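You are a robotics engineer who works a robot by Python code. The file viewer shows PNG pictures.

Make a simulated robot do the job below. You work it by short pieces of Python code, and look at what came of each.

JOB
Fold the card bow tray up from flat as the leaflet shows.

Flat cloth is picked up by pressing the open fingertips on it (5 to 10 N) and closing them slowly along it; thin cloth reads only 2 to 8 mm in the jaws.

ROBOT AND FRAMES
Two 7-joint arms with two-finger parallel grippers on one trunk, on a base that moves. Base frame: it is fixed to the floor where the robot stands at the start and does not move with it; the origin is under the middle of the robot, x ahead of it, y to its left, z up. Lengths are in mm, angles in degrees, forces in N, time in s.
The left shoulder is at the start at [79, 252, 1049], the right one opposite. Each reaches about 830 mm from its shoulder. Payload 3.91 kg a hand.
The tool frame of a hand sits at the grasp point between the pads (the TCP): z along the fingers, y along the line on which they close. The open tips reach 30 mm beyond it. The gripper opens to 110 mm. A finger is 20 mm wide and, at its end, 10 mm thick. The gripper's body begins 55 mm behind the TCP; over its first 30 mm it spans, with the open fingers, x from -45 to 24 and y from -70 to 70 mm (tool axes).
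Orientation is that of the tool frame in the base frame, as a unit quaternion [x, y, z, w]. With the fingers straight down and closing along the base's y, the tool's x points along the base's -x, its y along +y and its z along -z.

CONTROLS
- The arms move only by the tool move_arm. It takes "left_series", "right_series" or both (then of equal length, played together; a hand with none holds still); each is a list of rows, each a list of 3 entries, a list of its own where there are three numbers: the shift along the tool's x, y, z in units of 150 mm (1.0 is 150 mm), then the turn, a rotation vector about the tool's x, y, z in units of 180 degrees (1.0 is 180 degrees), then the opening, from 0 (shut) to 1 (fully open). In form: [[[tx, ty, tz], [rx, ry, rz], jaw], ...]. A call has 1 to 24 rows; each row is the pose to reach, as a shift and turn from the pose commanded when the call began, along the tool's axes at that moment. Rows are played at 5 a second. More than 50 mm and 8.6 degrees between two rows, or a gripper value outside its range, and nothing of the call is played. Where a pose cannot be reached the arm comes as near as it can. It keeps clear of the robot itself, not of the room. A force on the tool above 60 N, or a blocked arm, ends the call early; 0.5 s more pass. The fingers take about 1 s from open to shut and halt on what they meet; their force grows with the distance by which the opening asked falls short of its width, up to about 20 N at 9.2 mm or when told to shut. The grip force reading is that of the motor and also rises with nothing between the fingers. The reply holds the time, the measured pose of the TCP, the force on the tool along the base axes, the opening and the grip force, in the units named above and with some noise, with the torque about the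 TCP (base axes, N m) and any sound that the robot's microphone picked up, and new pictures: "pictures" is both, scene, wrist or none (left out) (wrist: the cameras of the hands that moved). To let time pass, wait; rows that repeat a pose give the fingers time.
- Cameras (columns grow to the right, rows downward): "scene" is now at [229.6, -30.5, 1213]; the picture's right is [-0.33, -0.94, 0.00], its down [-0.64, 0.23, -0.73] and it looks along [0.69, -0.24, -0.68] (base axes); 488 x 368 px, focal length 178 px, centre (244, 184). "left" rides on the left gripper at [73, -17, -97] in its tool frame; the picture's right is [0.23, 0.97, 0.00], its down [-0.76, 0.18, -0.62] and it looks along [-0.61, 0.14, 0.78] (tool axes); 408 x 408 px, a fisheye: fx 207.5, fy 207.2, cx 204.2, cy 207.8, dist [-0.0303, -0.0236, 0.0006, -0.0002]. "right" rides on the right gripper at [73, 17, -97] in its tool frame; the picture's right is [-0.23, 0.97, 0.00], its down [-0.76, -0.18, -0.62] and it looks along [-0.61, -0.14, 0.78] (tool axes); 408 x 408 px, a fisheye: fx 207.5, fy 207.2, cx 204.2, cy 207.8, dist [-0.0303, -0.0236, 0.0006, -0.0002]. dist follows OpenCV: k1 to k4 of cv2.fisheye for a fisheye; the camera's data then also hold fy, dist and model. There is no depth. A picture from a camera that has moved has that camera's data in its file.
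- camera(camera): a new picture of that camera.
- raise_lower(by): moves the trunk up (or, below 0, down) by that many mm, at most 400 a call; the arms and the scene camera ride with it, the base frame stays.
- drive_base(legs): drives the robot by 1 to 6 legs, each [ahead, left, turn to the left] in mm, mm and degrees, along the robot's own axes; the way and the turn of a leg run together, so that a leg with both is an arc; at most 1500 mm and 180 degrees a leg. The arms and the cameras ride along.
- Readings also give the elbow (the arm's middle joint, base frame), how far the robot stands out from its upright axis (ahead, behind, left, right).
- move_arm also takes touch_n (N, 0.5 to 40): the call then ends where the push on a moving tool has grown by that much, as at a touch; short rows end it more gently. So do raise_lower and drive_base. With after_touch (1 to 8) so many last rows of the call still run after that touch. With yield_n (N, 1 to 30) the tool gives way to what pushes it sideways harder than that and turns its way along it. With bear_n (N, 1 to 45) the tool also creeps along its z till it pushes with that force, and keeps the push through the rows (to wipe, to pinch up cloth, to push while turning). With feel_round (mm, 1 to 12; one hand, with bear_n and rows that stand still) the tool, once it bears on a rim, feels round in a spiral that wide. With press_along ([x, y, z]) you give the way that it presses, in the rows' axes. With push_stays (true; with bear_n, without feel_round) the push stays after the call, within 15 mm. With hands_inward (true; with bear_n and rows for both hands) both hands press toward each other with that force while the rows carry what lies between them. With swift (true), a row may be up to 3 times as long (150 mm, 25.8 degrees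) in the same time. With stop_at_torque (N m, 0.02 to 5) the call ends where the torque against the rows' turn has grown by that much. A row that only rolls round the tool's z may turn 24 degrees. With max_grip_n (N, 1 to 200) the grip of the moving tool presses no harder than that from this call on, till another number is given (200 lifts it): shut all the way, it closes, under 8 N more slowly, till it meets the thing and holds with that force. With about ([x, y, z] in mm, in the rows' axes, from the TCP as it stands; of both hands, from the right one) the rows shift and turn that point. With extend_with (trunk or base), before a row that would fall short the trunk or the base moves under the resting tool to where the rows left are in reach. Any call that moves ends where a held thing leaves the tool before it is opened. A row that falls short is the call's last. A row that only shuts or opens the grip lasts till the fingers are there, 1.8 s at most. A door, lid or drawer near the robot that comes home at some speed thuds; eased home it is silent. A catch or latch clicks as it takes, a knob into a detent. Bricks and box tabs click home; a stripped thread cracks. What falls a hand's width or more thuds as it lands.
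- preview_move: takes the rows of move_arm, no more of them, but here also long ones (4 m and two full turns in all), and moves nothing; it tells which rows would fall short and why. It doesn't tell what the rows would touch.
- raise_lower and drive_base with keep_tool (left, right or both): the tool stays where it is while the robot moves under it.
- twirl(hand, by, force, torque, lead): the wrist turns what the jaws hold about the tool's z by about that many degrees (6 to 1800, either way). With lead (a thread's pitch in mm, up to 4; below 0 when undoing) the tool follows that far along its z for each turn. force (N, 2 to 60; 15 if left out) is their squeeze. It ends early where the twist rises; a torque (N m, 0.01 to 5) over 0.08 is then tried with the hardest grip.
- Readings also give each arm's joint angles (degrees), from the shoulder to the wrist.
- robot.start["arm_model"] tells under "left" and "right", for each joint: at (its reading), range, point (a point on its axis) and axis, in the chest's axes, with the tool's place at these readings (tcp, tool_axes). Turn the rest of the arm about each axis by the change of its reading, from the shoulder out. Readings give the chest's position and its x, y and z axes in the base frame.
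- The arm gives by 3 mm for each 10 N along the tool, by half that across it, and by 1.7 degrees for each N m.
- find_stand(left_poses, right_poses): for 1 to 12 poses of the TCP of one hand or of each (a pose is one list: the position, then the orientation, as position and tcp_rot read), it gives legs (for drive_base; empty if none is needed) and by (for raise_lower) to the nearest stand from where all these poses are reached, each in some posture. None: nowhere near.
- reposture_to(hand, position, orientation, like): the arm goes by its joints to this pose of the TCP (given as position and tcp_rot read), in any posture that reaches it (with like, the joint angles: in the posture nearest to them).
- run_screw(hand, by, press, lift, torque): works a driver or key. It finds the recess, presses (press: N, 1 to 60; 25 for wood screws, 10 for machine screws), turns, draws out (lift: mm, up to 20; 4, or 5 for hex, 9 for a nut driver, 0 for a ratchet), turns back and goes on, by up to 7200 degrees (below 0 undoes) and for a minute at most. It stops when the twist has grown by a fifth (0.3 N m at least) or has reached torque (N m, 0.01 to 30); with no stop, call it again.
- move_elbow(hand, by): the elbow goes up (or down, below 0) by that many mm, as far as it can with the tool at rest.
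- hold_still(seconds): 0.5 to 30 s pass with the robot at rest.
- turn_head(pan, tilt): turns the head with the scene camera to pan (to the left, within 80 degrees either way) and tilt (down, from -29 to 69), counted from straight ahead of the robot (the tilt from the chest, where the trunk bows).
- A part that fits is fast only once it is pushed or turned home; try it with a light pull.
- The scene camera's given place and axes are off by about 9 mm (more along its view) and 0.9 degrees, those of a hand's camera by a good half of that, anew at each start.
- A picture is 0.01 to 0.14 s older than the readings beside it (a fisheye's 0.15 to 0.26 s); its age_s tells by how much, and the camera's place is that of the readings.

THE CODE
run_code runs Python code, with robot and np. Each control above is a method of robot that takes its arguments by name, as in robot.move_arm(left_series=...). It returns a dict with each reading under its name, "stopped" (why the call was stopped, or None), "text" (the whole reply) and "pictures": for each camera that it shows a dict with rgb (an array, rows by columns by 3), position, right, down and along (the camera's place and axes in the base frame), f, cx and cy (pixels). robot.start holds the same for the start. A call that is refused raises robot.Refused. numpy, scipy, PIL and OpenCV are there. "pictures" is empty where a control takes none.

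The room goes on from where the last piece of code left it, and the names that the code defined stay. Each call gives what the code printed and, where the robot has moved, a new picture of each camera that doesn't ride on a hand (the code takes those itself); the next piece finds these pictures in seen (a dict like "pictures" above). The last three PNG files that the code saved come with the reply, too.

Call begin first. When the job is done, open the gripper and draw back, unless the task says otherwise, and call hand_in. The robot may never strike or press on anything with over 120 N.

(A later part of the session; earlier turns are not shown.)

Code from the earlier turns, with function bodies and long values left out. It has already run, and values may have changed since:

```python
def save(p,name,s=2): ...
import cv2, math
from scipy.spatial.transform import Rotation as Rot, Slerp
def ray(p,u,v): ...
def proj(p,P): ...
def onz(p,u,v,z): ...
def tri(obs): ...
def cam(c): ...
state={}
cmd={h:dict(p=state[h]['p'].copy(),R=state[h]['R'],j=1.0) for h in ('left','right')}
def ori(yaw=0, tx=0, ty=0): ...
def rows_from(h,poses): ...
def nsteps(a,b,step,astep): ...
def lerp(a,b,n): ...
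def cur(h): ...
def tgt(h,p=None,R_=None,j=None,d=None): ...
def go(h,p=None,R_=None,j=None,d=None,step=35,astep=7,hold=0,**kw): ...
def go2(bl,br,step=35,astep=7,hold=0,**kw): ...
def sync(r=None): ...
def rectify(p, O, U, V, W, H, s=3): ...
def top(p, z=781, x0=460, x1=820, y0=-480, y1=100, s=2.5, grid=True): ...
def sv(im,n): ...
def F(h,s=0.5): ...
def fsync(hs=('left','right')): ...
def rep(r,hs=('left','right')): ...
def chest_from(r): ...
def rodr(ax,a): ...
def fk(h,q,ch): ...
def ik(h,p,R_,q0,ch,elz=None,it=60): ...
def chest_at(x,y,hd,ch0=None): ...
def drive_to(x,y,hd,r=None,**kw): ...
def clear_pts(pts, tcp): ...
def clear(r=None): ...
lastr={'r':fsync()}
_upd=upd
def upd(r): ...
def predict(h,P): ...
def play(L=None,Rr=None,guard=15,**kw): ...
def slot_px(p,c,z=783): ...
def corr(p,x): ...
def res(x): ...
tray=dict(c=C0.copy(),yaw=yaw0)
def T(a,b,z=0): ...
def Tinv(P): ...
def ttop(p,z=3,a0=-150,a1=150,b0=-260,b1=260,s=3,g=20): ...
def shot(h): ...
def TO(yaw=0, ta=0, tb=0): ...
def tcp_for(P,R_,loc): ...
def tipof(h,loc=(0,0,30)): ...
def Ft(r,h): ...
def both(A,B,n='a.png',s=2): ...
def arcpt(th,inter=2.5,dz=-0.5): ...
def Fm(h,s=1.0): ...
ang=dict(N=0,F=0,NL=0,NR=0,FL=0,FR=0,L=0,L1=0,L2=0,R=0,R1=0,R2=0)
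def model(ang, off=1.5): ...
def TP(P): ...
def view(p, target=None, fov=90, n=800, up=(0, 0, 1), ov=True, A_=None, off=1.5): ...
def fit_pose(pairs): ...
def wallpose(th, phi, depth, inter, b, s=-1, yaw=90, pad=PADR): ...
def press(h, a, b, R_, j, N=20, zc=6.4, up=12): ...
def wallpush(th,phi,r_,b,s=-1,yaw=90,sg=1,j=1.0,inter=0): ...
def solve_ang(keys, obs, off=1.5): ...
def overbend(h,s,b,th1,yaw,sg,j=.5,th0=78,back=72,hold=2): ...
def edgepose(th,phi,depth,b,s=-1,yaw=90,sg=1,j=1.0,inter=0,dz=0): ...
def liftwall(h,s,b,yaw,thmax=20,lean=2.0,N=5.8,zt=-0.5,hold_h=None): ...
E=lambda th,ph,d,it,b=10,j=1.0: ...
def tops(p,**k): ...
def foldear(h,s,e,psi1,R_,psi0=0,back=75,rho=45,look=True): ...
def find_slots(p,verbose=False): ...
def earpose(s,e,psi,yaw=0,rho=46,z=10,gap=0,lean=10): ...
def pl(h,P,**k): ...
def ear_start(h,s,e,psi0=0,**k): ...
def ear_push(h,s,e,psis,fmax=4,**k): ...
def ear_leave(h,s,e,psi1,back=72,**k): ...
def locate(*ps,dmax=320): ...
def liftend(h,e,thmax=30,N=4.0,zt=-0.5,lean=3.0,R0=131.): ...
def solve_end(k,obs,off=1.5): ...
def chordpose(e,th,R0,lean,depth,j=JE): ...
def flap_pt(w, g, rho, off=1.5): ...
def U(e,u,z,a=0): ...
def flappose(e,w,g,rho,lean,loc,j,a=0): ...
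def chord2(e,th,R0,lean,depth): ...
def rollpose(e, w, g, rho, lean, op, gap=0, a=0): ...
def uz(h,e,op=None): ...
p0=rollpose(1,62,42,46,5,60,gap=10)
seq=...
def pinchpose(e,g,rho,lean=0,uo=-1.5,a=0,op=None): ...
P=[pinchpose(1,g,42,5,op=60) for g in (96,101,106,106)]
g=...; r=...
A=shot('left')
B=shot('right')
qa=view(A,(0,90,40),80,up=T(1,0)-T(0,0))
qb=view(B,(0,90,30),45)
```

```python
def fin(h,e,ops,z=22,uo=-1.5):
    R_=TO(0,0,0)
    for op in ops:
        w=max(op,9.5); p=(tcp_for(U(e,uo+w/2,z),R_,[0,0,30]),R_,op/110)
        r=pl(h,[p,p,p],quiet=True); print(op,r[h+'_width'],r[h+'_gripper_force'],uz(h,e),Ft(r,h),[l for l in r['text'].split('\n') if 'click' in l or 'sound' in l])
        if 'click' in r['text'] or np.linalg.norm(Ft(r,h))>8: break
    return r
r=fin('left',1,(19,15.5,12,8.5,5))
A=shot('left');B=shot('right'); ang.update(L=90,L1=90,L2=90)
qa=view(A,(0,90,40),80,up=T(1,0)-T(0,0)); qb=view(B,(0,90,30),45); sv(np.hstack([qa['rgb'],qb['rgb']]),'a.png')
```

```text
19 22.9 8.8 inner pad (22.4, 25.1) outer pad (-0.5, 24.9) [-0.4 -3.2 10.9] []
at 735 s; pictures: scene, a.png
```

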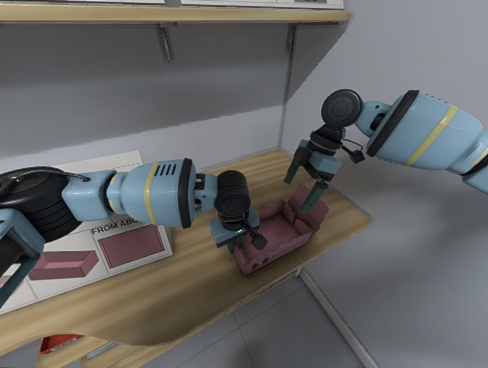

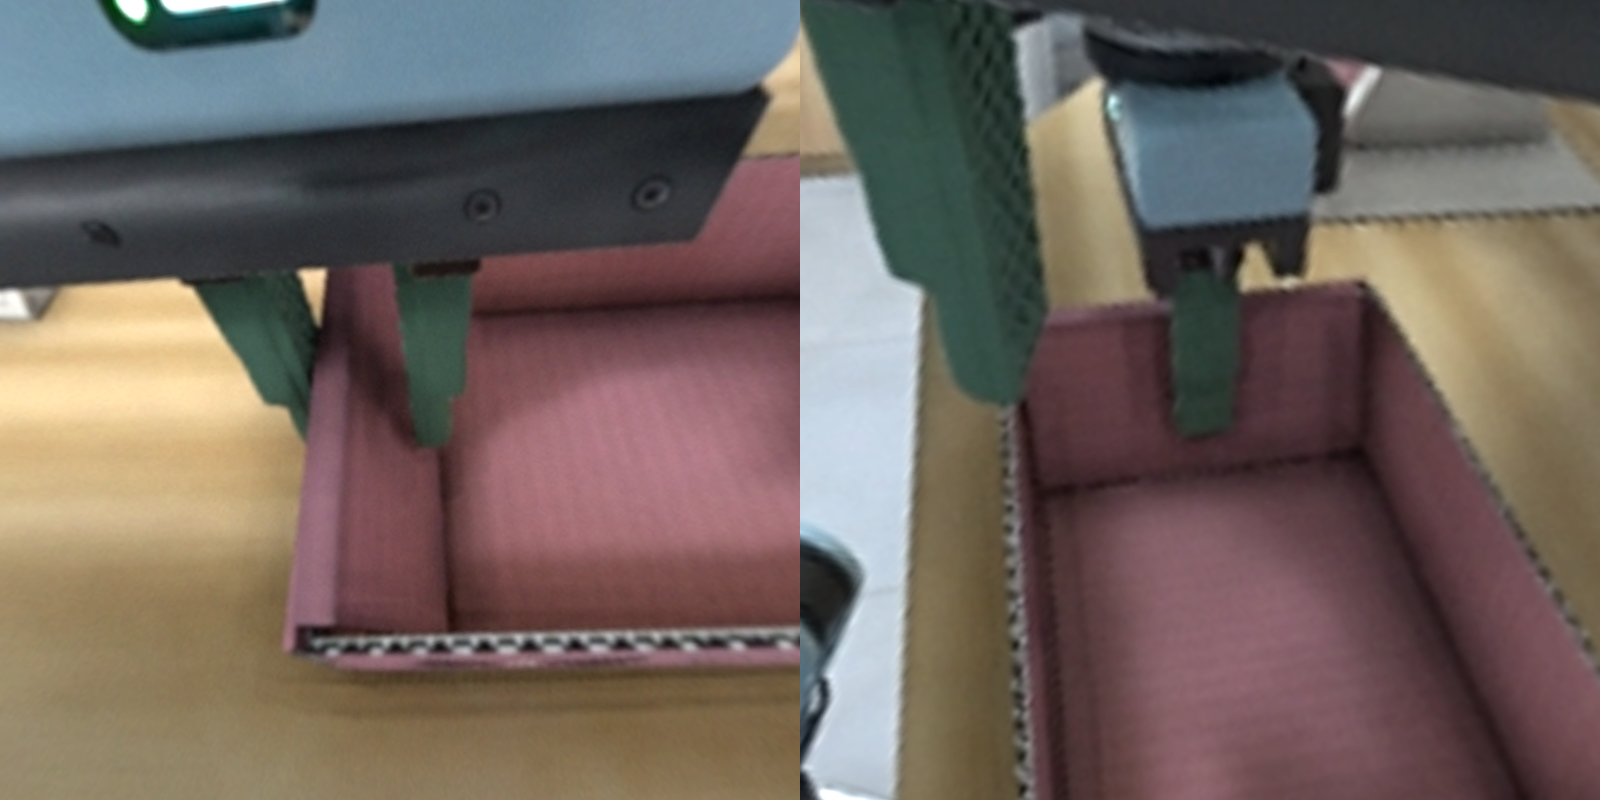

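```python
for k in range(4):
    r=go('left',d=[0,0,1.2],hold=2,quiet=True); f=Ft(r,'left'); print(r['left_width'],r['left_gripper_force'],uz('left',1),f)
    if f[2]<0.5: break
A=shot('left'); ang.update(L=90,L1=105,L2=55)
qa=view(A,(-60,100,55),35,up=T(1,0)-T(0,0)); sv(np.hstack([qa['ov'],qa['rgb']]),'a.png')
```

```text
22.7 8.8 inner pad (22.2, 25.1) outer pad (-0.5, 24.9) [ 1.  -0.4  9. ]
22.7 8.6 inner pad (22.2, 25.1) outer pad (-0.5, 24.9) [ 0.4 -0.8  7.5]
22.8 8.3 inner pad (20.1, 25.0) outer pad (-2.7, 24.8) [ 0.5 -1.2  2.6]
22.8 8.3 inner pad (20.1, 25.3) outer pad (-2.7, 25.3) [-0.1 -0.1  1.2]
at 738 s; pictures: scene, a.png
```

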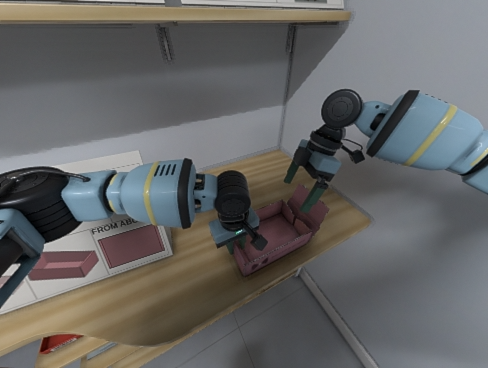

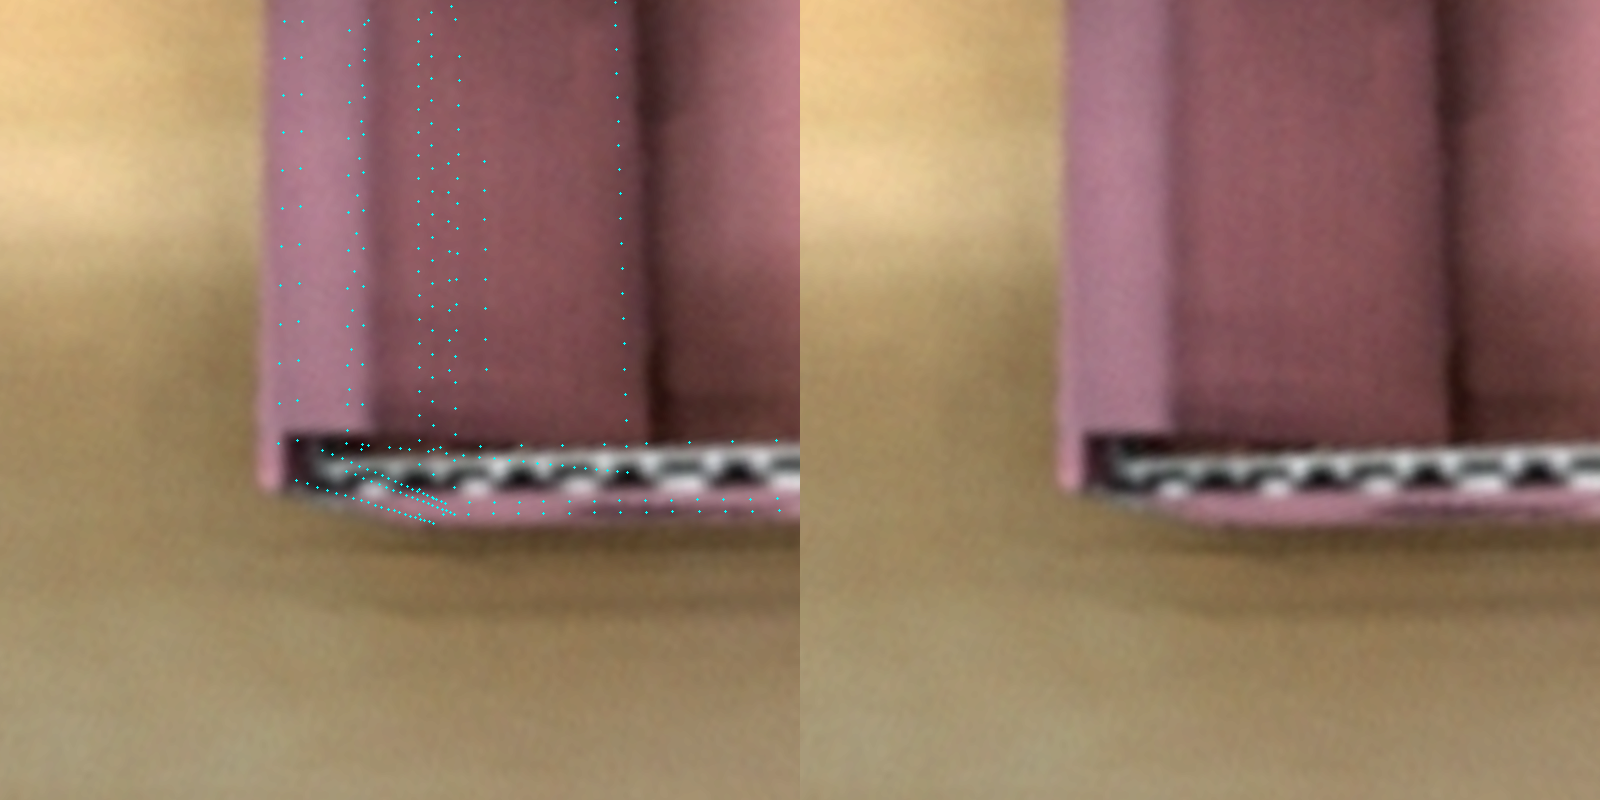

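```python
for op in (15.8,12.5):
    r=go('left',j=op/110,d=[0,0,0.3],hold=4,quiet=True); print(op,r['left_width'],r['left_gripper_force'],uz('left',1),Ft(r,'left'),r['left_wrist_torque'])
    if r['left_width']<20: break
A=shot('left');B=shot('right')
qa=view(A,(0,90,40),80,up=T(1,0)-T(0,0)); qb=view(B,(0,90,30),45); sv(np.hstack([qa['rgb'],qb['rgb']]),'a.png')
```

```text
15.8 22.4 11.5 inner pad (20.7, 26.0) outer pad (-1.7, 26.0) [-0.6  1.   2. ] [-0.25, -0.11, 0.05]
12.5 20.9 17.7 inner pad (19.4, 26.4) outer pad (-1.5, 26.2) [-0.2  1.2  1.8] [-0.34, -0.08, -0.01]
at 742 s; pictures: scene, a.png
```

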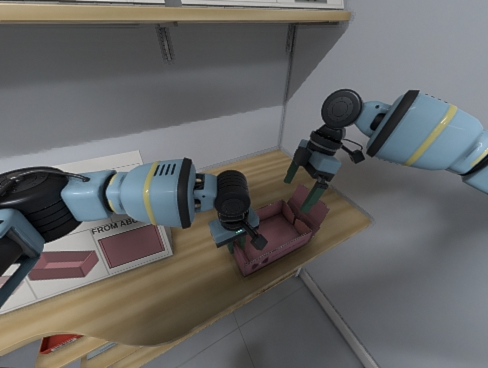

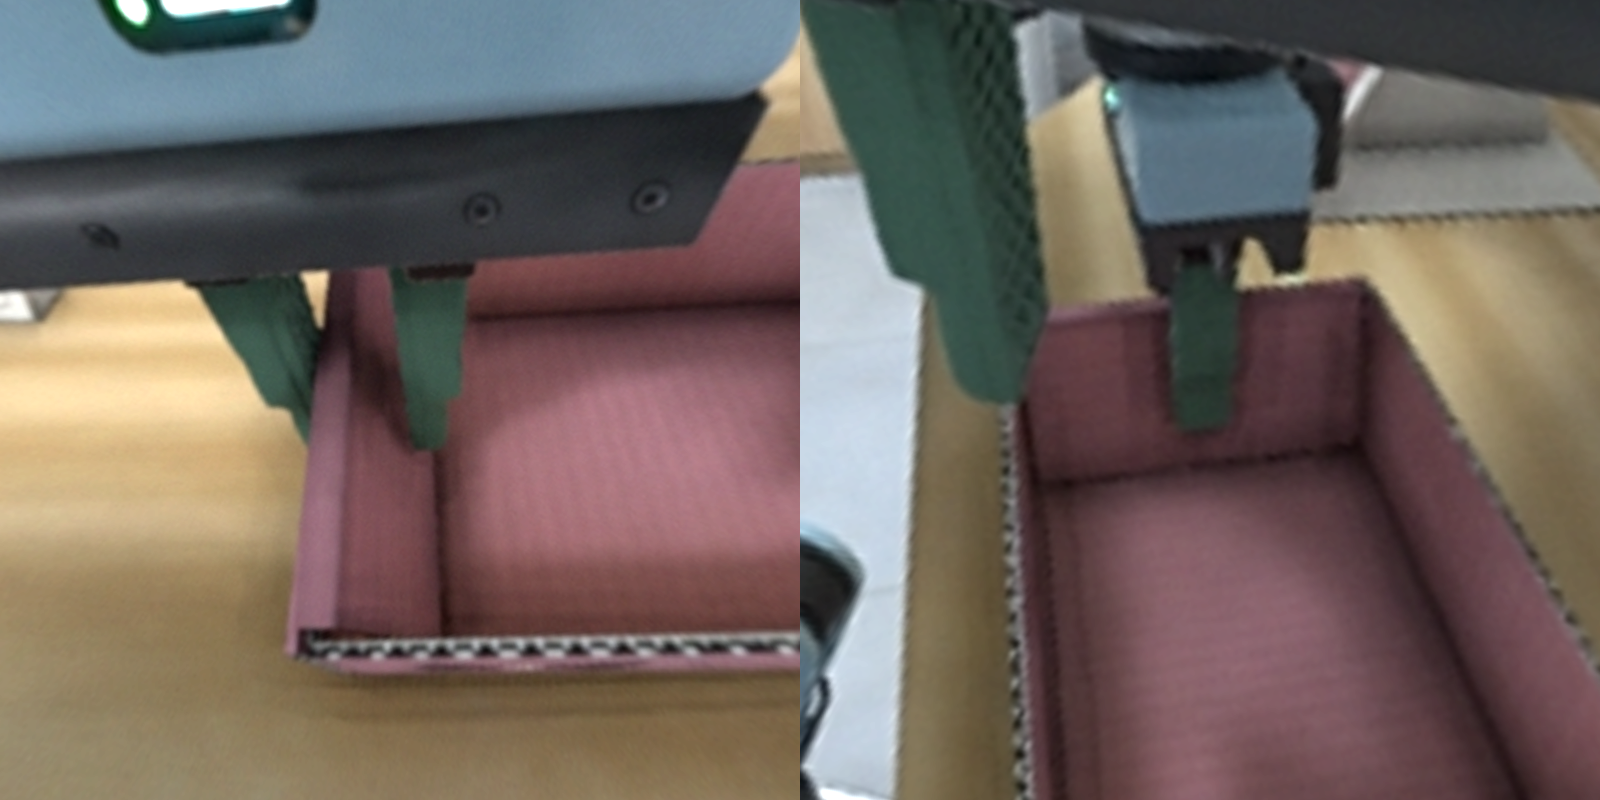

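```python
def twist(r,h): return Rot.from_euler('z',-tray['yaw'],degrees=True).apply(r[h+'_wrist_torque'])
def lean_step(h,e,deg,j=None,dz=0,du=0):
    w=state[h]['w']; loc=[0,e*w/2,30]
    piv=cmd[h]['p']+cmd[h]['R'].apply(loc)+np.array([0,0,dz])+(U(e,du,0)-U(e,0,0))
    ax=T(1,0)-T(0,0); R_=Rot.from_rotvec(-e*math.radians(deg)*ax)*cmd[h]['R']
    r=go(h,tcp_for(piv,R_,loc),R_,j=j,hold=3,quiet=True)
    zt=state[h]['R'].apply([0,0,-1.]); print('lean',round(math.degrees(math.asin(e*zt@(T(0,1)-T(0,0)))),1),r[h+'_width'],r[h+'_gripper_force'],uz(h,e),Ft(r,h),np.round(twist(r,h),2).tolist())
    return r
for k in range(5):
    r=lean_step('left',1,1.2)
    if twist(r,'left')[0]>-0.02 or 'click' in r['text']: break
A=shot('left');B=shot('right')
qa=view(A,(0,90,40),80,up=T(1,0)-T(0,0)); qb=view(B,(0,90,30),45); sv(np.hstack([qa['rgb'],qb['rgb']]),'a.png')
```

```text
lean 1.3 19.3 15.0 inner pad (18.9, 26.0) outer pad (-0.4, 25.6) [0.4 0.4 0.9] [-0.24, -0.12, 0.0]
lean 2.1 18.5 10.7 inner pad (18.4, 25.9) outer pad (-0.1, 25.2) [0.5 0.2 0.5] [0.02, -0.04, -0.02]
at 745 s; pictures: scene, a.png
```

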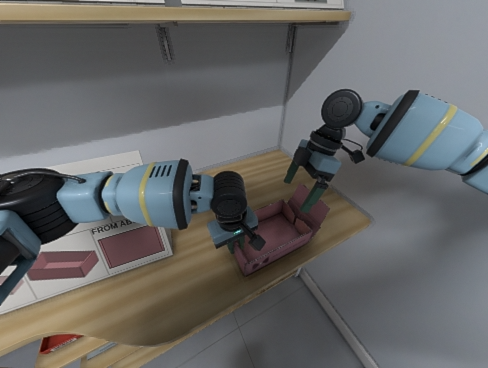

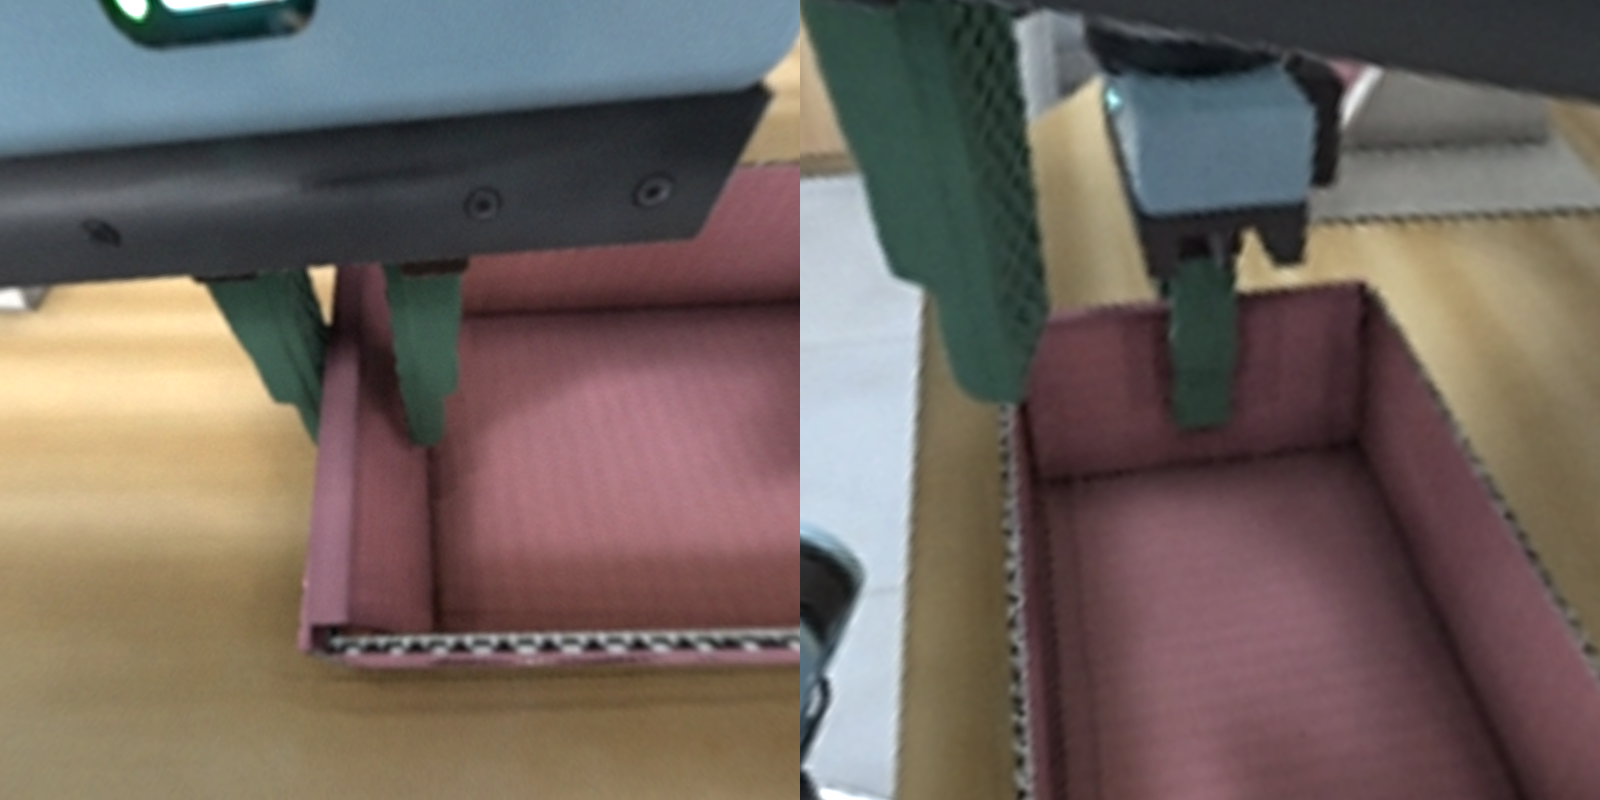

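```python
done=False
for op in (9.3,6.1,2.9):
    r=lean_step('left',1,0,j=op/110,du=-1.0)
    if 'click' in r['text']: done=True; break
    for k in range(3):
        if twist(r,'left')[0]>-0.08: break
        r=lean_step('left',1,1.0)
        if 'click' in r['text']: done=True; break
    if done: break
A=shot('left');B=shot('right')
qa=view(A,(0,90,40),80,up=T(1,0)-T(0,0)); qb=view(B,(0,90,30),45); sv(np.hstack([qa['rgb'],qb['rgb']]),'a.png')
```

```text
lean 2.3 16.8 20.1 inner pad (16.5, 26.0) outer pad (-0.3, 25.3) [ 0.4  0.7 -0.3] [-0.18, -0.02, 0.01]
lean 3.2 15.3 10.8 inner pad (16.0, 26.2) outer pad (0.7, 25.3) [-0.4  0.1  0.4] [0.06, -0.05, -0.01]
lean 3.4 14.5 19.8 inner pad (15.2, 26.7) outer pad (0.8, 25.8) [-0.2  0.2  0.3] [-0.08, -0.04, -0.02]
lean 3.4 13.7 19.7 inner pad (11.9, 27.1) outer pad (-1.7, 26.2) [-0.5 -0.3  0.5] [-0.11, -0.05, -0.04]
lean 4.0 11.1 19.6 inner pad (10.6, 27.0) outer pad (-0.5, 26.2) [0.1 0.4 0.6] [0.05, -0.05, 0.02]
at 751 s; pictures: scene, a.png
```

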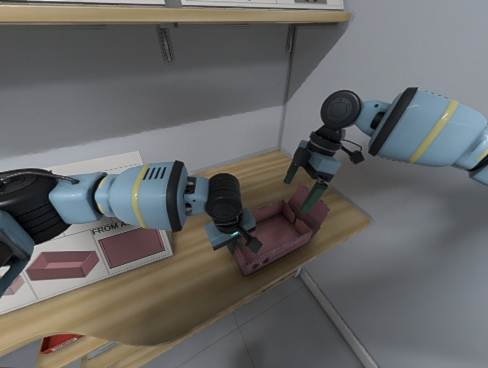

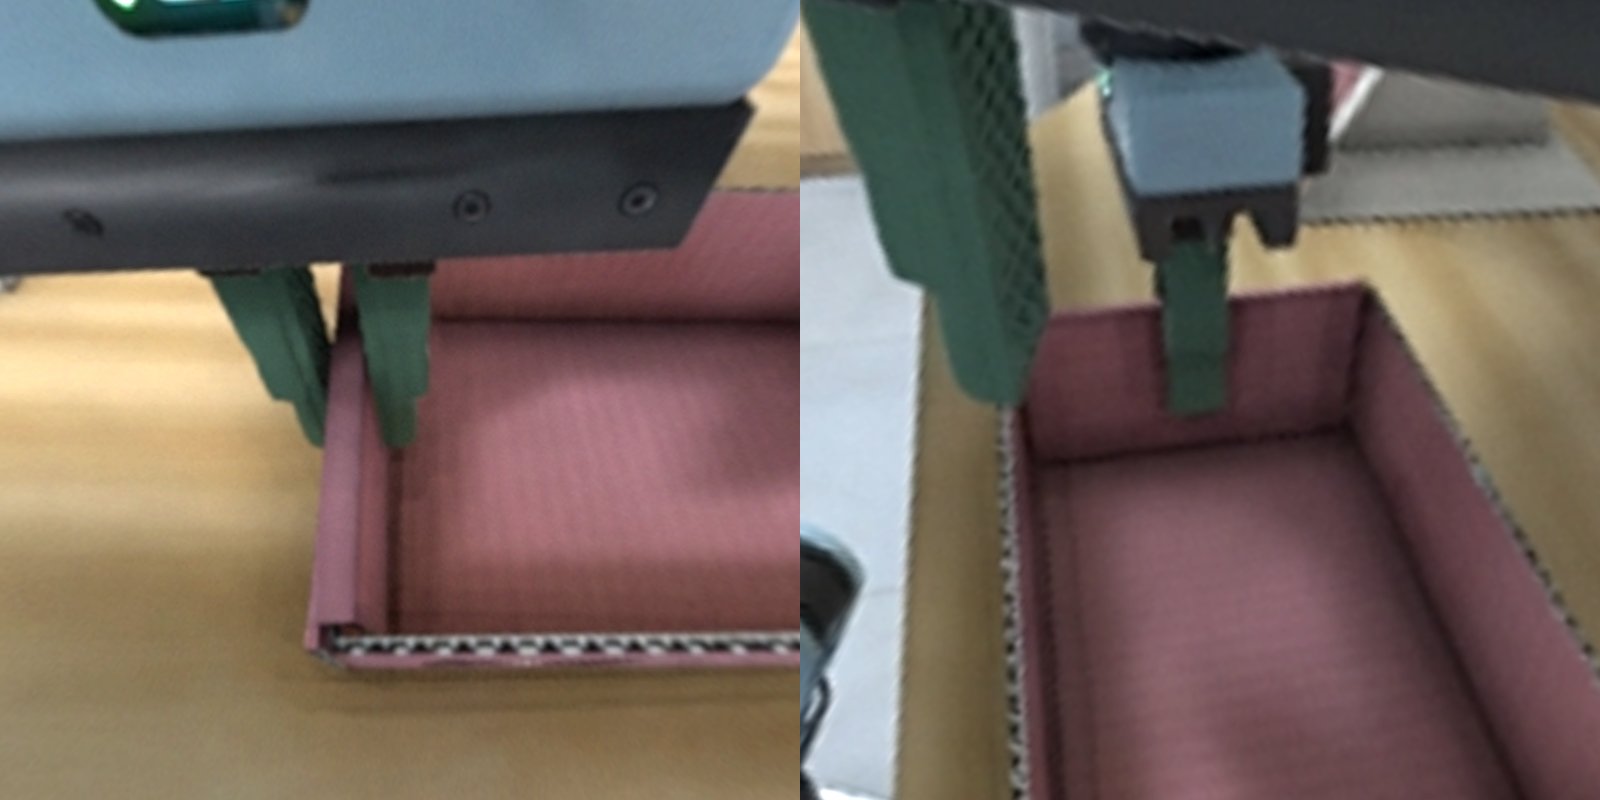

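```python
r=lean_step('left',1,0,j=0)
for d in (0,0.8,0.8,-0.8):
    if 'click' in r['text']: break
    r=lean_step('left',1,d)
print(r['text'])
A=shot('left');B=shot('right')
qa=view(A,(0,90,40),80,up=T(1,0)-T(0,0)); qb=view(B,(0,90,30),45); sv(np.hstack([qa['rgb'],qb['rgb']]),'a.png')
```

```text
lean 4.0 11.1 20.3 inner pad (10.6, 27.0) outer pad (-0.5, 26.2) [ 0.5  0.  -0.6] [0.07, -0.01, 0.0]
lean 4.0 11.1 19.5 inner pad (10.6, 27.0) outer pad (-0.5, 26.2) [-0.3  0.6 -0.6] [0.04, -0.01, -0.01]
lean 5.0 11.3 20.1 inner pad (11.9, 26.3) outer pad (0.6, 25.3) [-1.5  0.1 -0.2] [0.06, 0.03, 0.0]
lean 5.7 11.3 20.2 inner pad (11.9, 26.4) outer pad (0.6, 25.3) [ 0.1 -0.4 -0.7] [0.04, -0.02, 0.0]
lean 5.3 11.3 19.8 inner pad (11.9, 26.4) outer pad (0.7, 25.4) [-0.3 -0.7 -0.1] [0.04, 0.03, -0.04]
time: 755.3
left_position: [476.4, -73.9, 835.8]
left_tcp_rot: [0.04, 0.998, -0.046, 0.001]
left_contact_force: [-0.4, -0.7, -0.1]
left_mean force: [0.31, -0.01, 0.13]
left_wrist_torque: [0.04, 0.03, -0.04]
left_width: 11.3
left_gripper_force: 19.8
left_joint angles: [116.5, 20.4, -96.8, 103.9, 82.3, -78.2, 111.7]
left_elbow: [582.1, 229.4, 1069.5]
right_position: [459.2, -260.9, 967.6]
right_tcp_rot: [-0.53, 0.83, 0.137, 0.107]
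right_contact_force: [0.3, 1.2, -0.2]
right_mean force: [-0.14, 0.1, 0.45]
right_wrist_torque: [-0.01, 0.01, -0.04]
right_width: 110.1
right_gripper_force: 0.1
right_joint angles: [127.1, 35.0, -90.8, 85.5, 113.4, -85.3, -46.7]
right_elbow: [154.1, -392.7, 1125.1]
left joints allow a turn about the tool's z of: [280.0, -60.0]
trunk travel left (down, up): [-356.0, 159.0]
robot x, y, heading: [67.6, 150.3, -31.8]
stands out: [635.0, 305.0, 399.0, 487.0]
chest position: [116.1, 121.1, 1102.1]
chest axes: [[0.732, -0.4567, -0.5057], [0.5293, 0.8484, 0.0], [0.429, -0.2676, 0.8627]]
head pan, tilt: [0.0, 42.1]
stops so far: 2
at 756 s; pictures: scene, a.png
```

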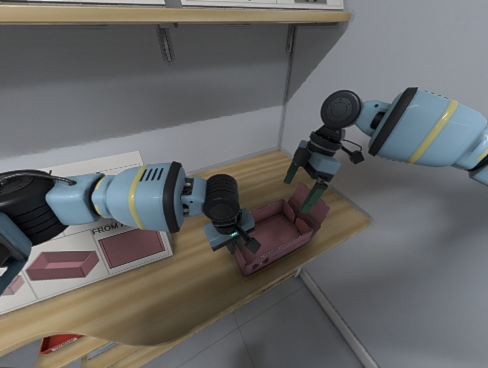

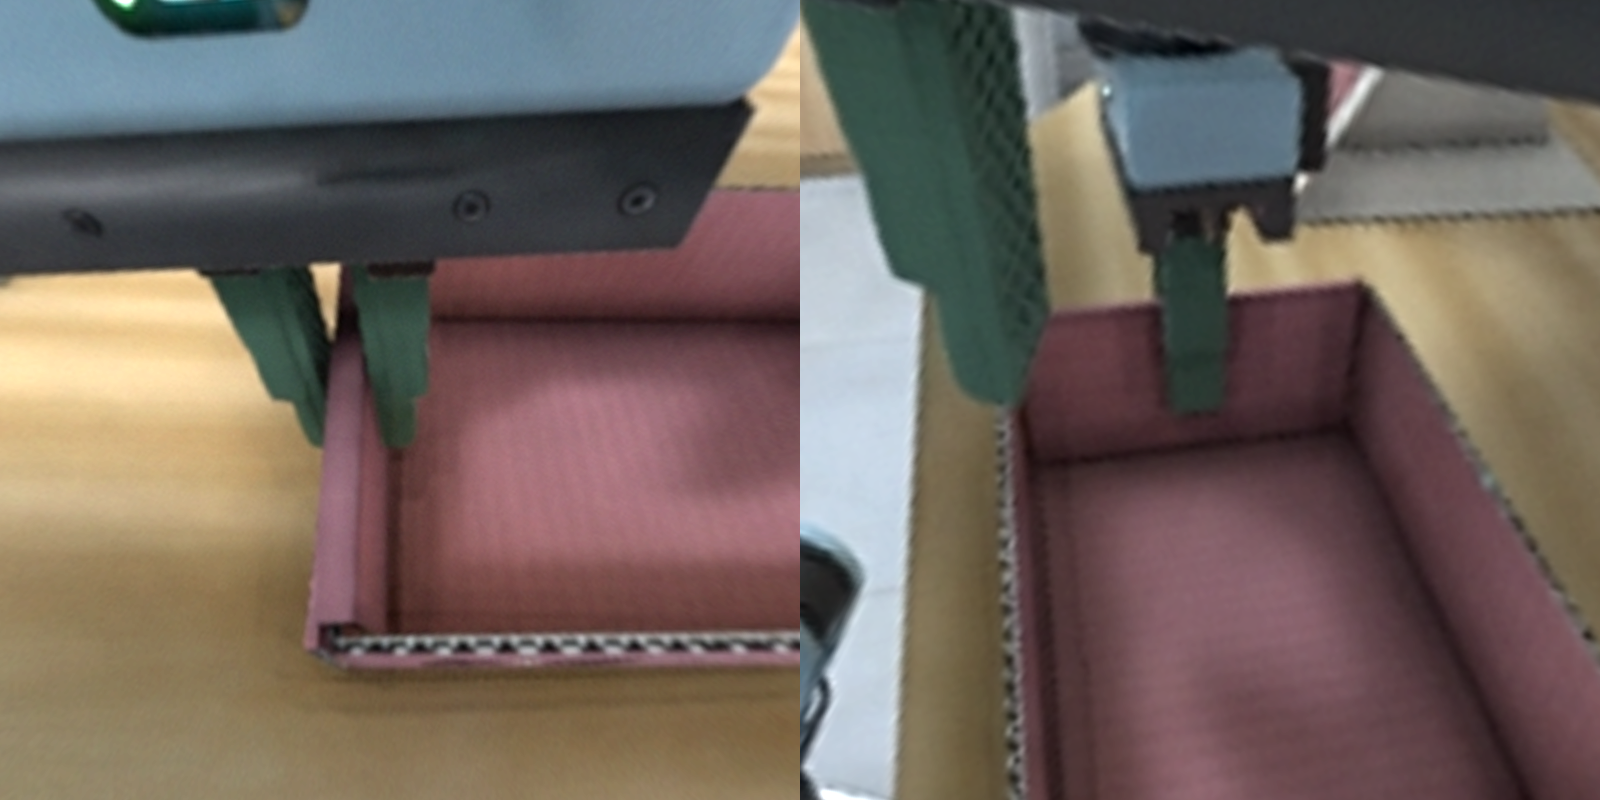

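```python
for d in (-0.8,-1.0,-1.0):
    r=lean_step('left',1,d)
A=shot('left');B=shot('right'); ang.update(L=90,L1=90,L2=90)
qa=view(A,(-40,100,30),45,up=T(1,0)-T(0,0)); sv(np.hstack([qa['ov'],qa['rgb']]),'a.png')
qb=view(B,(0,95,25),25); sv(np.hstack([qb['ov'],qb['rgb']]),'b.png'); print(Tinv(A['position']),Tinv(B['position']))
```

```text
lean 4.4 11.2 20.1 inner pad (11.7, 26.2) outer pad (0.5, 25.4) [ 0.2  0.6 -0.8] [0.04, -0.01, -0.01]
lean 3.1 10.7 19.9 inner pad (11.5, 26.0) outer pad (0.8, 25.5) [ 1.  -0.8 -0.7] [0.01, -0.03, -0.01]
lean 2.2 10.0 19.3 inner pad (10.9, 26.0) outer pad (0.9, 25.6) [ 0.6 -0.2  0.3] [0.08, -0.02, 0.01]
[-75.3  89.  158.5] [ -49.1 -183.3  259.6]
at 760 s; pictures: scene, a.png, b.png
```

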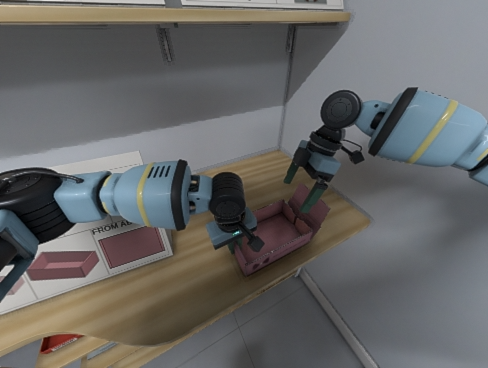

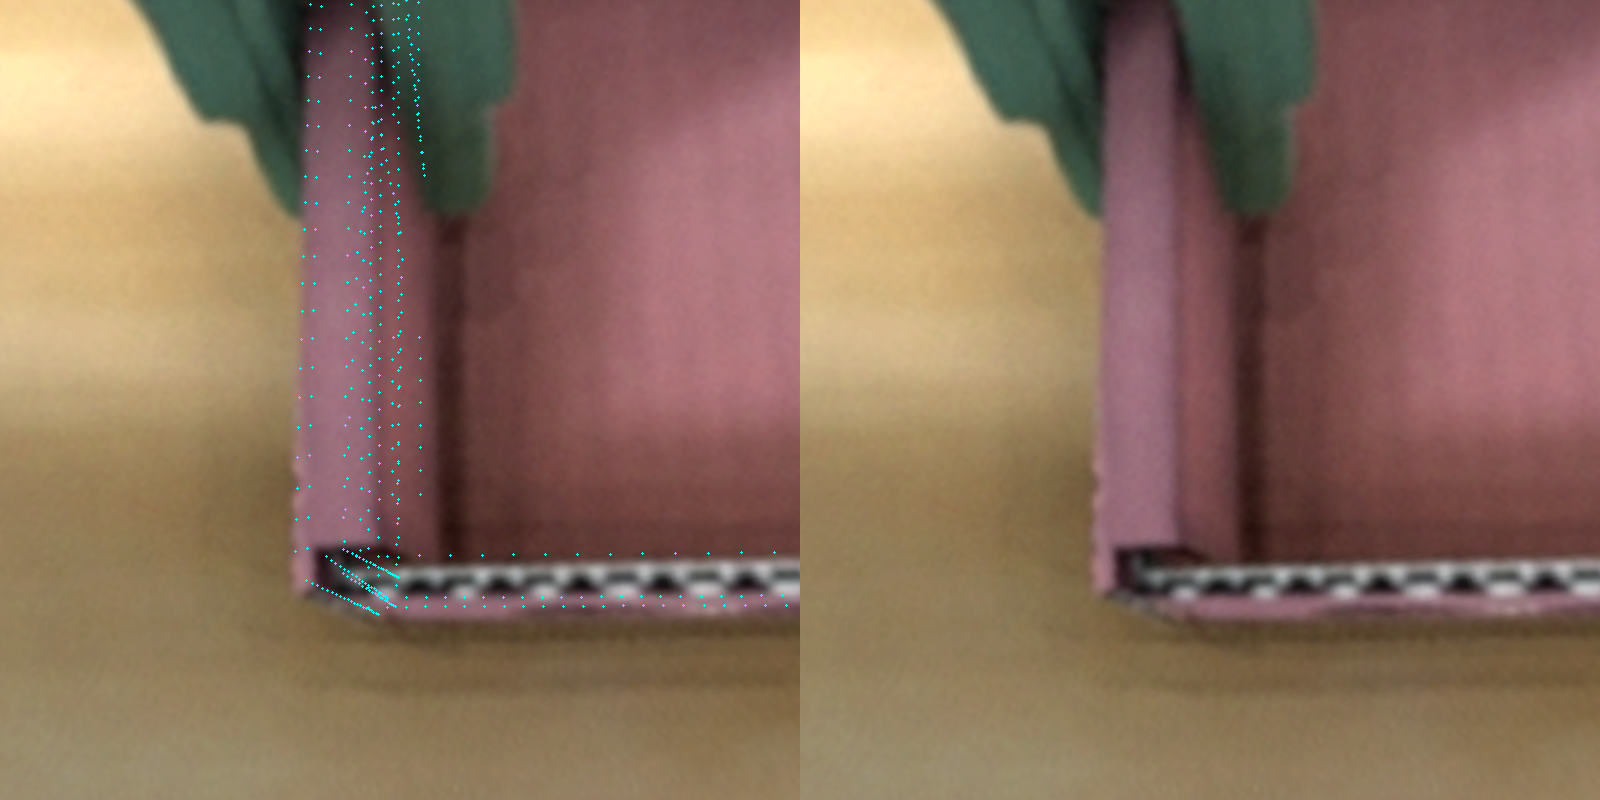

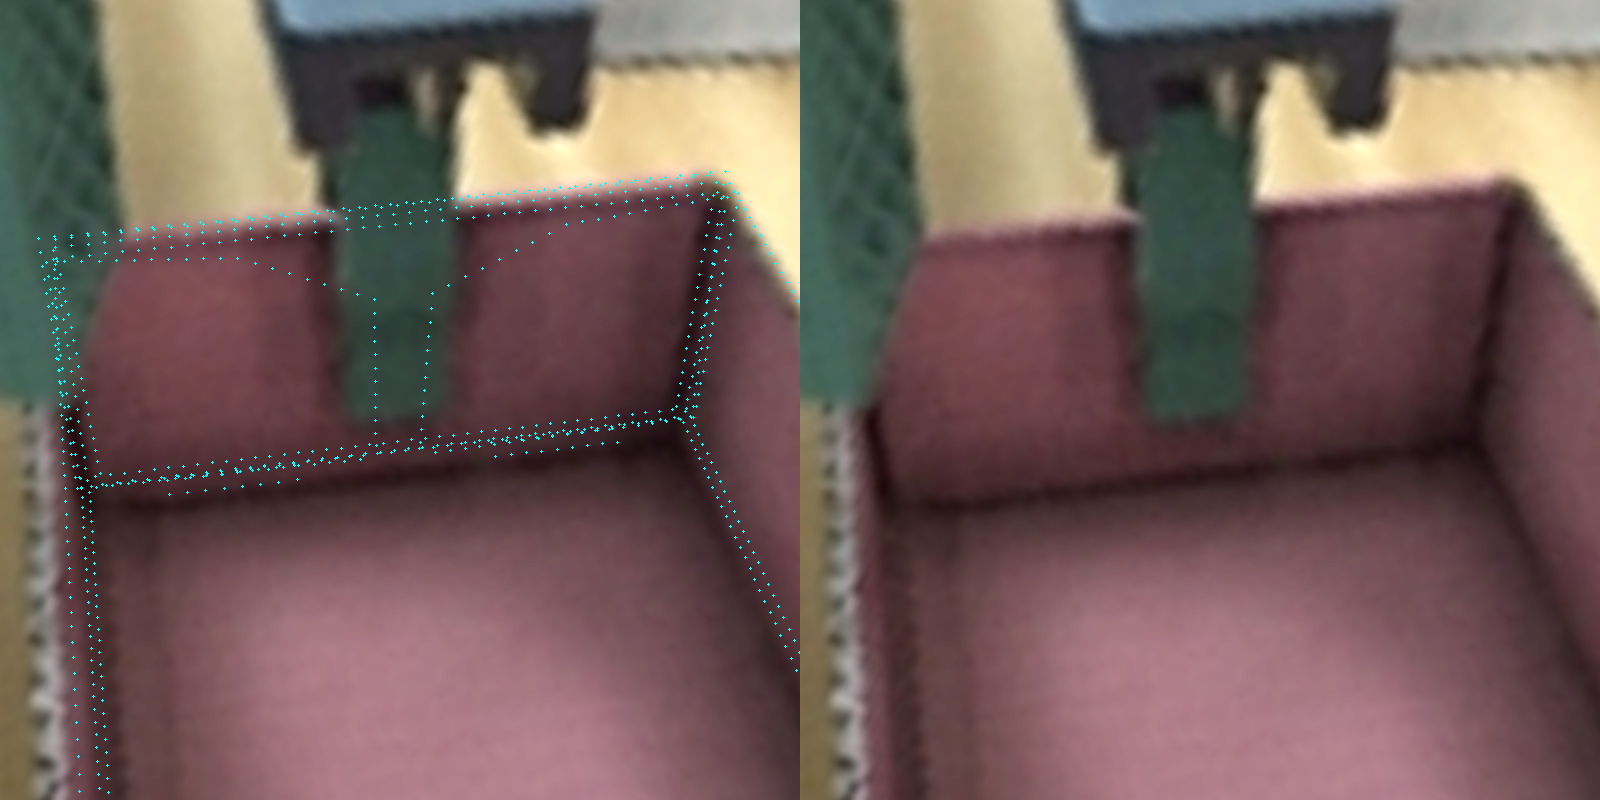

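```python
for d in (-0.8,-0.8,-0.8,-0.6):
    r=lean_step('left',1,d)
    if 'click' in r['text'] or twist(r,'left')[0]<-0.2: break
A=shot('left');B=shot('right'); ang.update(L=90,L1=90,L2=90)
qa=view(A,(-40,100,30),45,up=T(1,0)-T(0,0)); sv(np.hstack([qa['ov'],qa['rgb']]),'a.png')
```

```text
lean 1.5 9.8 19.0 inner pad (10.9, 25.4) outer pad (1.1, 25.2) [-0.4 -0.1  0. ] [0.04, 0.03, -0.02]
lean 0.9 9.3 17.6 inner pad (10.7, 25.3) outer pad (1.4, 25.1) [0.8 1.2 3.6] [-0.02, -0.1, 0.05]
lean 0.2 9.2 18.5 inner pad (10.4, 25.2) outer pad (1.2, 25.2) [-0.2 -0.9  2.8] [-0.24, 0.04, 0.01]
at 764 s; pictures: scene, a.png
```

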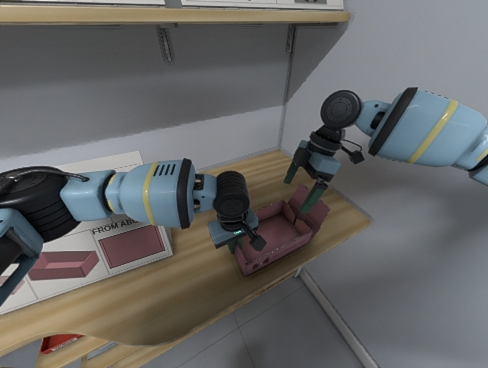

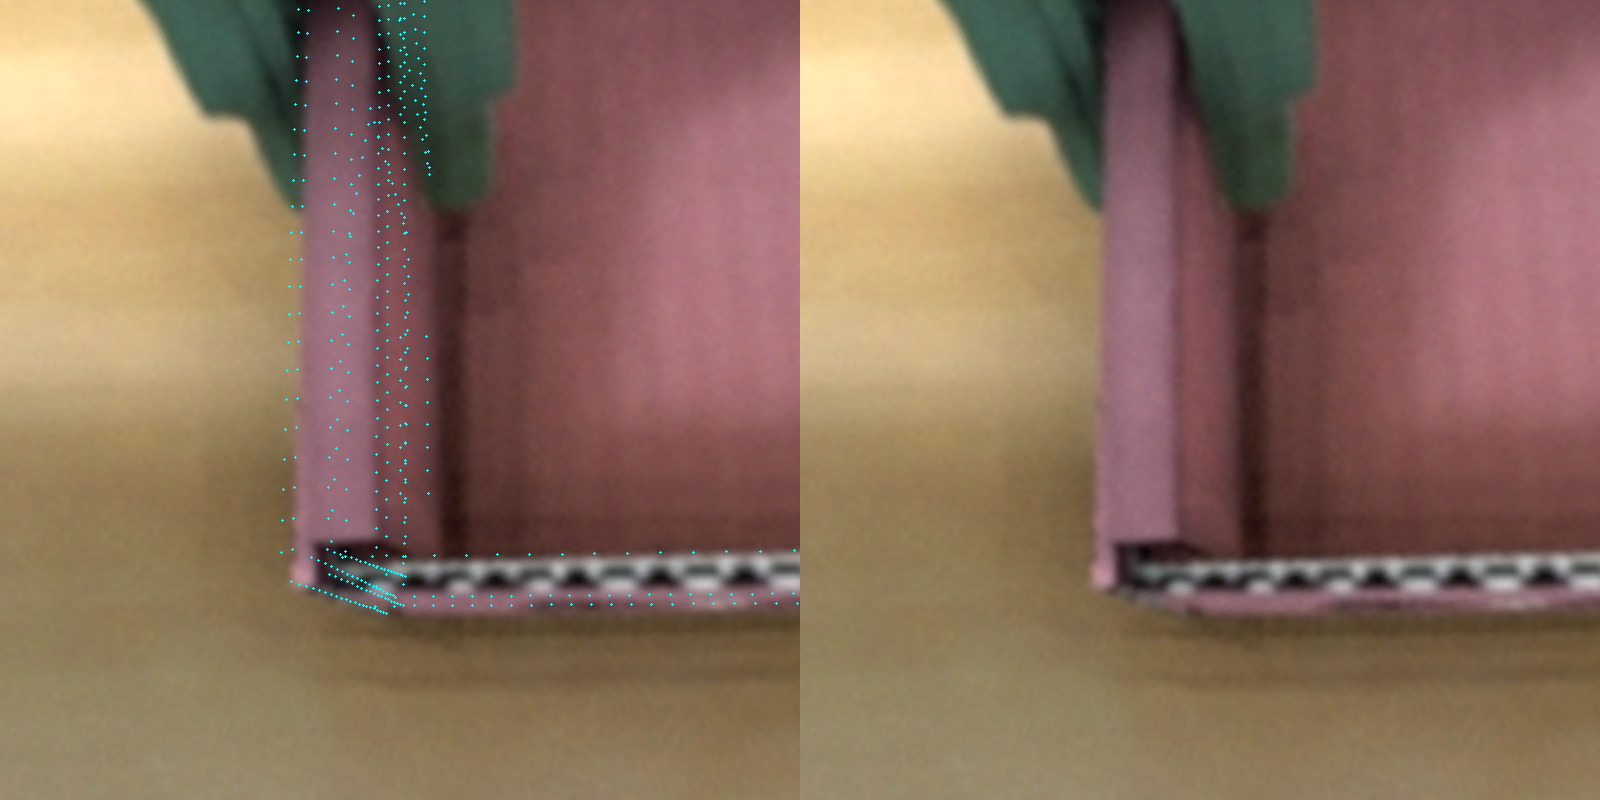

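```python
KNOWN=('time','left_','right_','trunk travel','robot x','stands out','chest ','head pan','stops so far','left joints allow','right joints allow')
def upd(r):
    if 'chest position' in r: lastr['r']=r
    for l in r['text'].split('\n'):
        if l.strip() and not l.startswith(KNOWN): print('  ## t',r.get('time'),l)
    return _upd(r)
def cam(c):
    r=robot.camera(camera=c)
    for l in r['text'].split('\n'):
        if any(s in l.lower() for s in ('sound','click','heard','snap','microph')): print('  ## cam',l)
    return r['pictures'][c]
r=lean_step('left',1,0.6,dz=0.5)
for op in (8,13,20,32):
    r=lean_step('left',1,0,j=op/110)
go('left',d=[0,0,60],step=12,quiet=True)
go('left',tcp_for(T(30,60,85),TO(0,0,0),[0,0,30]),TO(0,0,0),j=1,step=15,hold=1,quiet=True)
A=shot('left');B=shot('right')
qa=view(A,(0,100,30),60,up=T(1,0)-T(0,0)); sv(np.hstack([qa['ov'],qa['rgb']]),'a.png')
```

```text
lean 0.2 8.7 16.8 inner pad (9.4, 25.4) outer pad (0.7, 25.4) [0.6 0.1 0.6] [0.05, 0.05, 0.02]
lean 0.2 9.6 3.2 inner pad (10.3, 24.7) outer pad (0.7, 24.7) [-0.7  0.2 -0.6] [0.01, 0.02, 0.01]
lean 0.2 13.3 0.1 inner pad (13.1, 25.5) outer pad (-0.2, 25.5) [0.5 0.8 0.4] [-0.04, -0.01, -0.02]
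lean 0.2 20.5 0.1 inner pad (16.6, 25.5) outer pad (-3.9, 25.5) [0.6 0.1 0.1] [-0.02, 0.04, -0.02]
lean 0.2 32.2 0.1 inner pad (22.6, 25.6) outer pad (-9.6, 25.4) [-0.3 -0.7  0.9] [0.05, -0.02, 0.01]
at 773 s; pictures: scene, a.png
```

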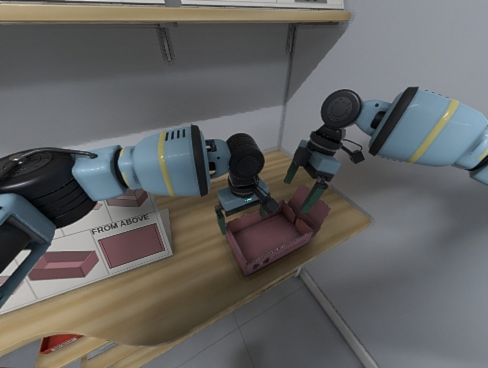

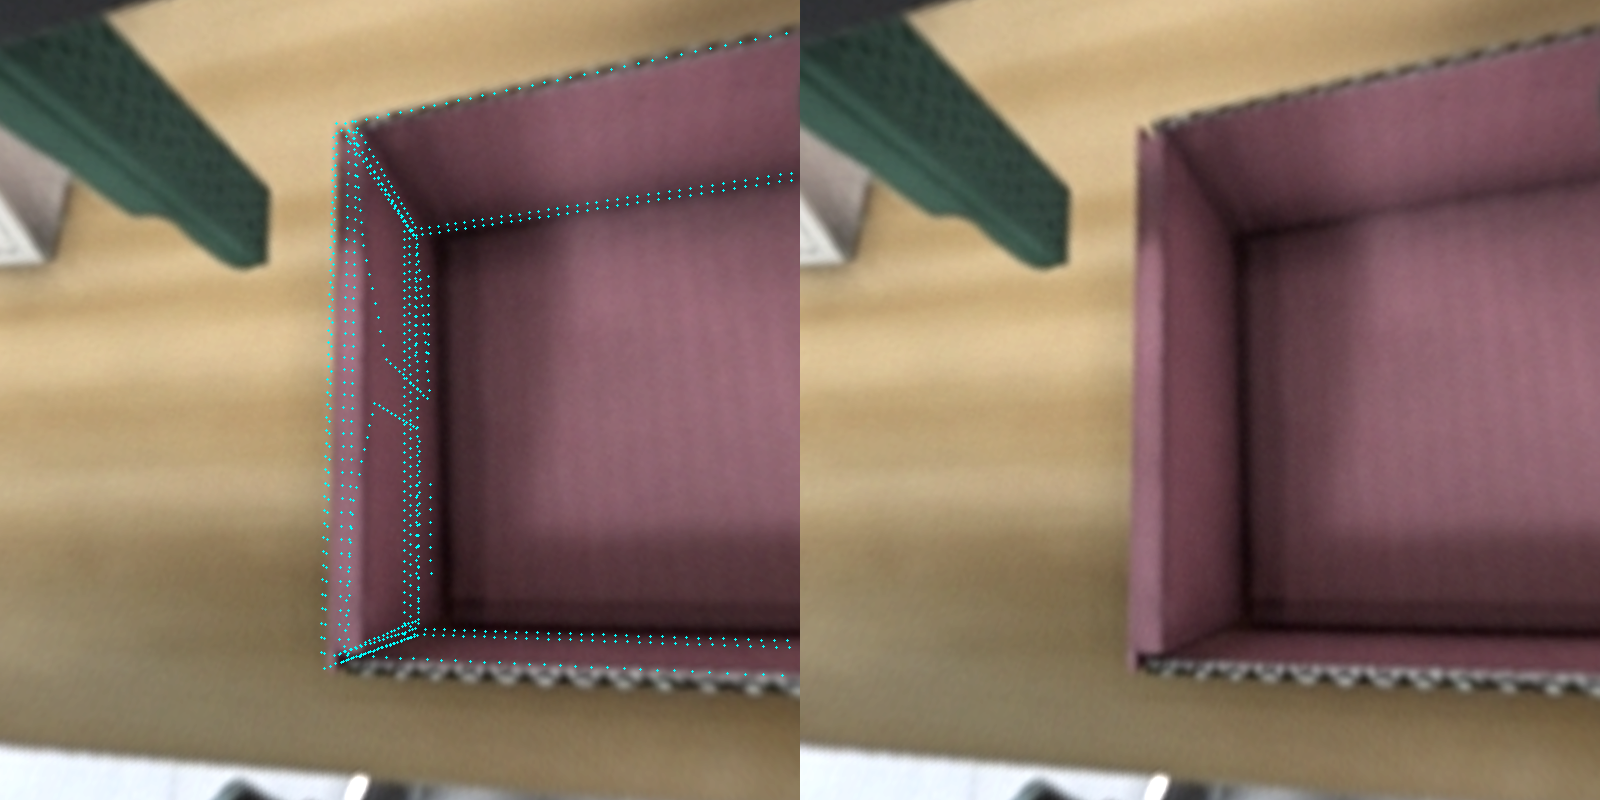

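```python
R_=TO(0,0,0)
go('left',tcp_for(U(1,5.5,85),R_,[0,0,30]),R_,j=30/110,step=15,hold=3,quiet=True); fsync(['left'])
go('left',tcp_for(U(1,5.5,7.5),R_,[0,0,30]),step=10,hold=2,quiet=True); print(uz('left',1),Ft(lastr['r'],'left'))
for op in (14,8,0):
    r=lean_step('left',1,0,j=op/110)
for d in (-0.7,-0.7):
    r=lean_step('left',1,d)
    if twist(r,'left')[0]<-0.45: break
A=shot('left')
qa=view(A,(-40,100,30),45,up=T(1,0)-T(0,0)); sv(np.hstack([qa['ov'],qa['rgb']]),'a.png')
```

```text
inner pad (21.9, 8.5) outer pad (-7.9, 8.7) [-0.8 -0.5  0.8]
lean -0.2 13.9 0.1 inner pad (13.9, 8.6) outer pad (0.0, 8.6) [ 0.3  0.2 -0.1] [-0.0, 0.03, -0.03]
lean -0.1 9.5 3.8 inner pad (11.8, 8.6) outer pad (2.3, 8.6) [-0.2  0.3 -0.2] [-0.04, -0.05, -0.01]
lean -0.0 9.2 20.1 inner pad (11.7, 8.6) outer pad (2.5, 8.6) [ 0.3 -0.5 -0.1] [-0.03, -0.01, 0.0]
lean -0.5 9.2 20.0 inner pad (11.0, 8.7) outer pad (1.8, 8.7) [0.1 0.1 0.2] [-0.11, -0.06, -0.04]
  ## t 782.5 heard: click, click
t 782.5 stopped: None
  left [476.6, -77.7, 818.0] z [0.01, 0.01, -1.0] y [0.08, 1.0, 0.01] F [-0.3, -0.1, 1.4] w 9.2 g 20.3 q [115, 16, -98, 98, 83, -82, 109] el [579, 211, 1060]
  >> heard: click, click
lean -0.8 9.2 20.3 inner pad (11.5, 7.9) outer pad (2.3, 8.1) [-0.3 -0.1  1.4] [-0.36, -0.12, -0.03]
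at 783 s; pictures: scene, a.png
```

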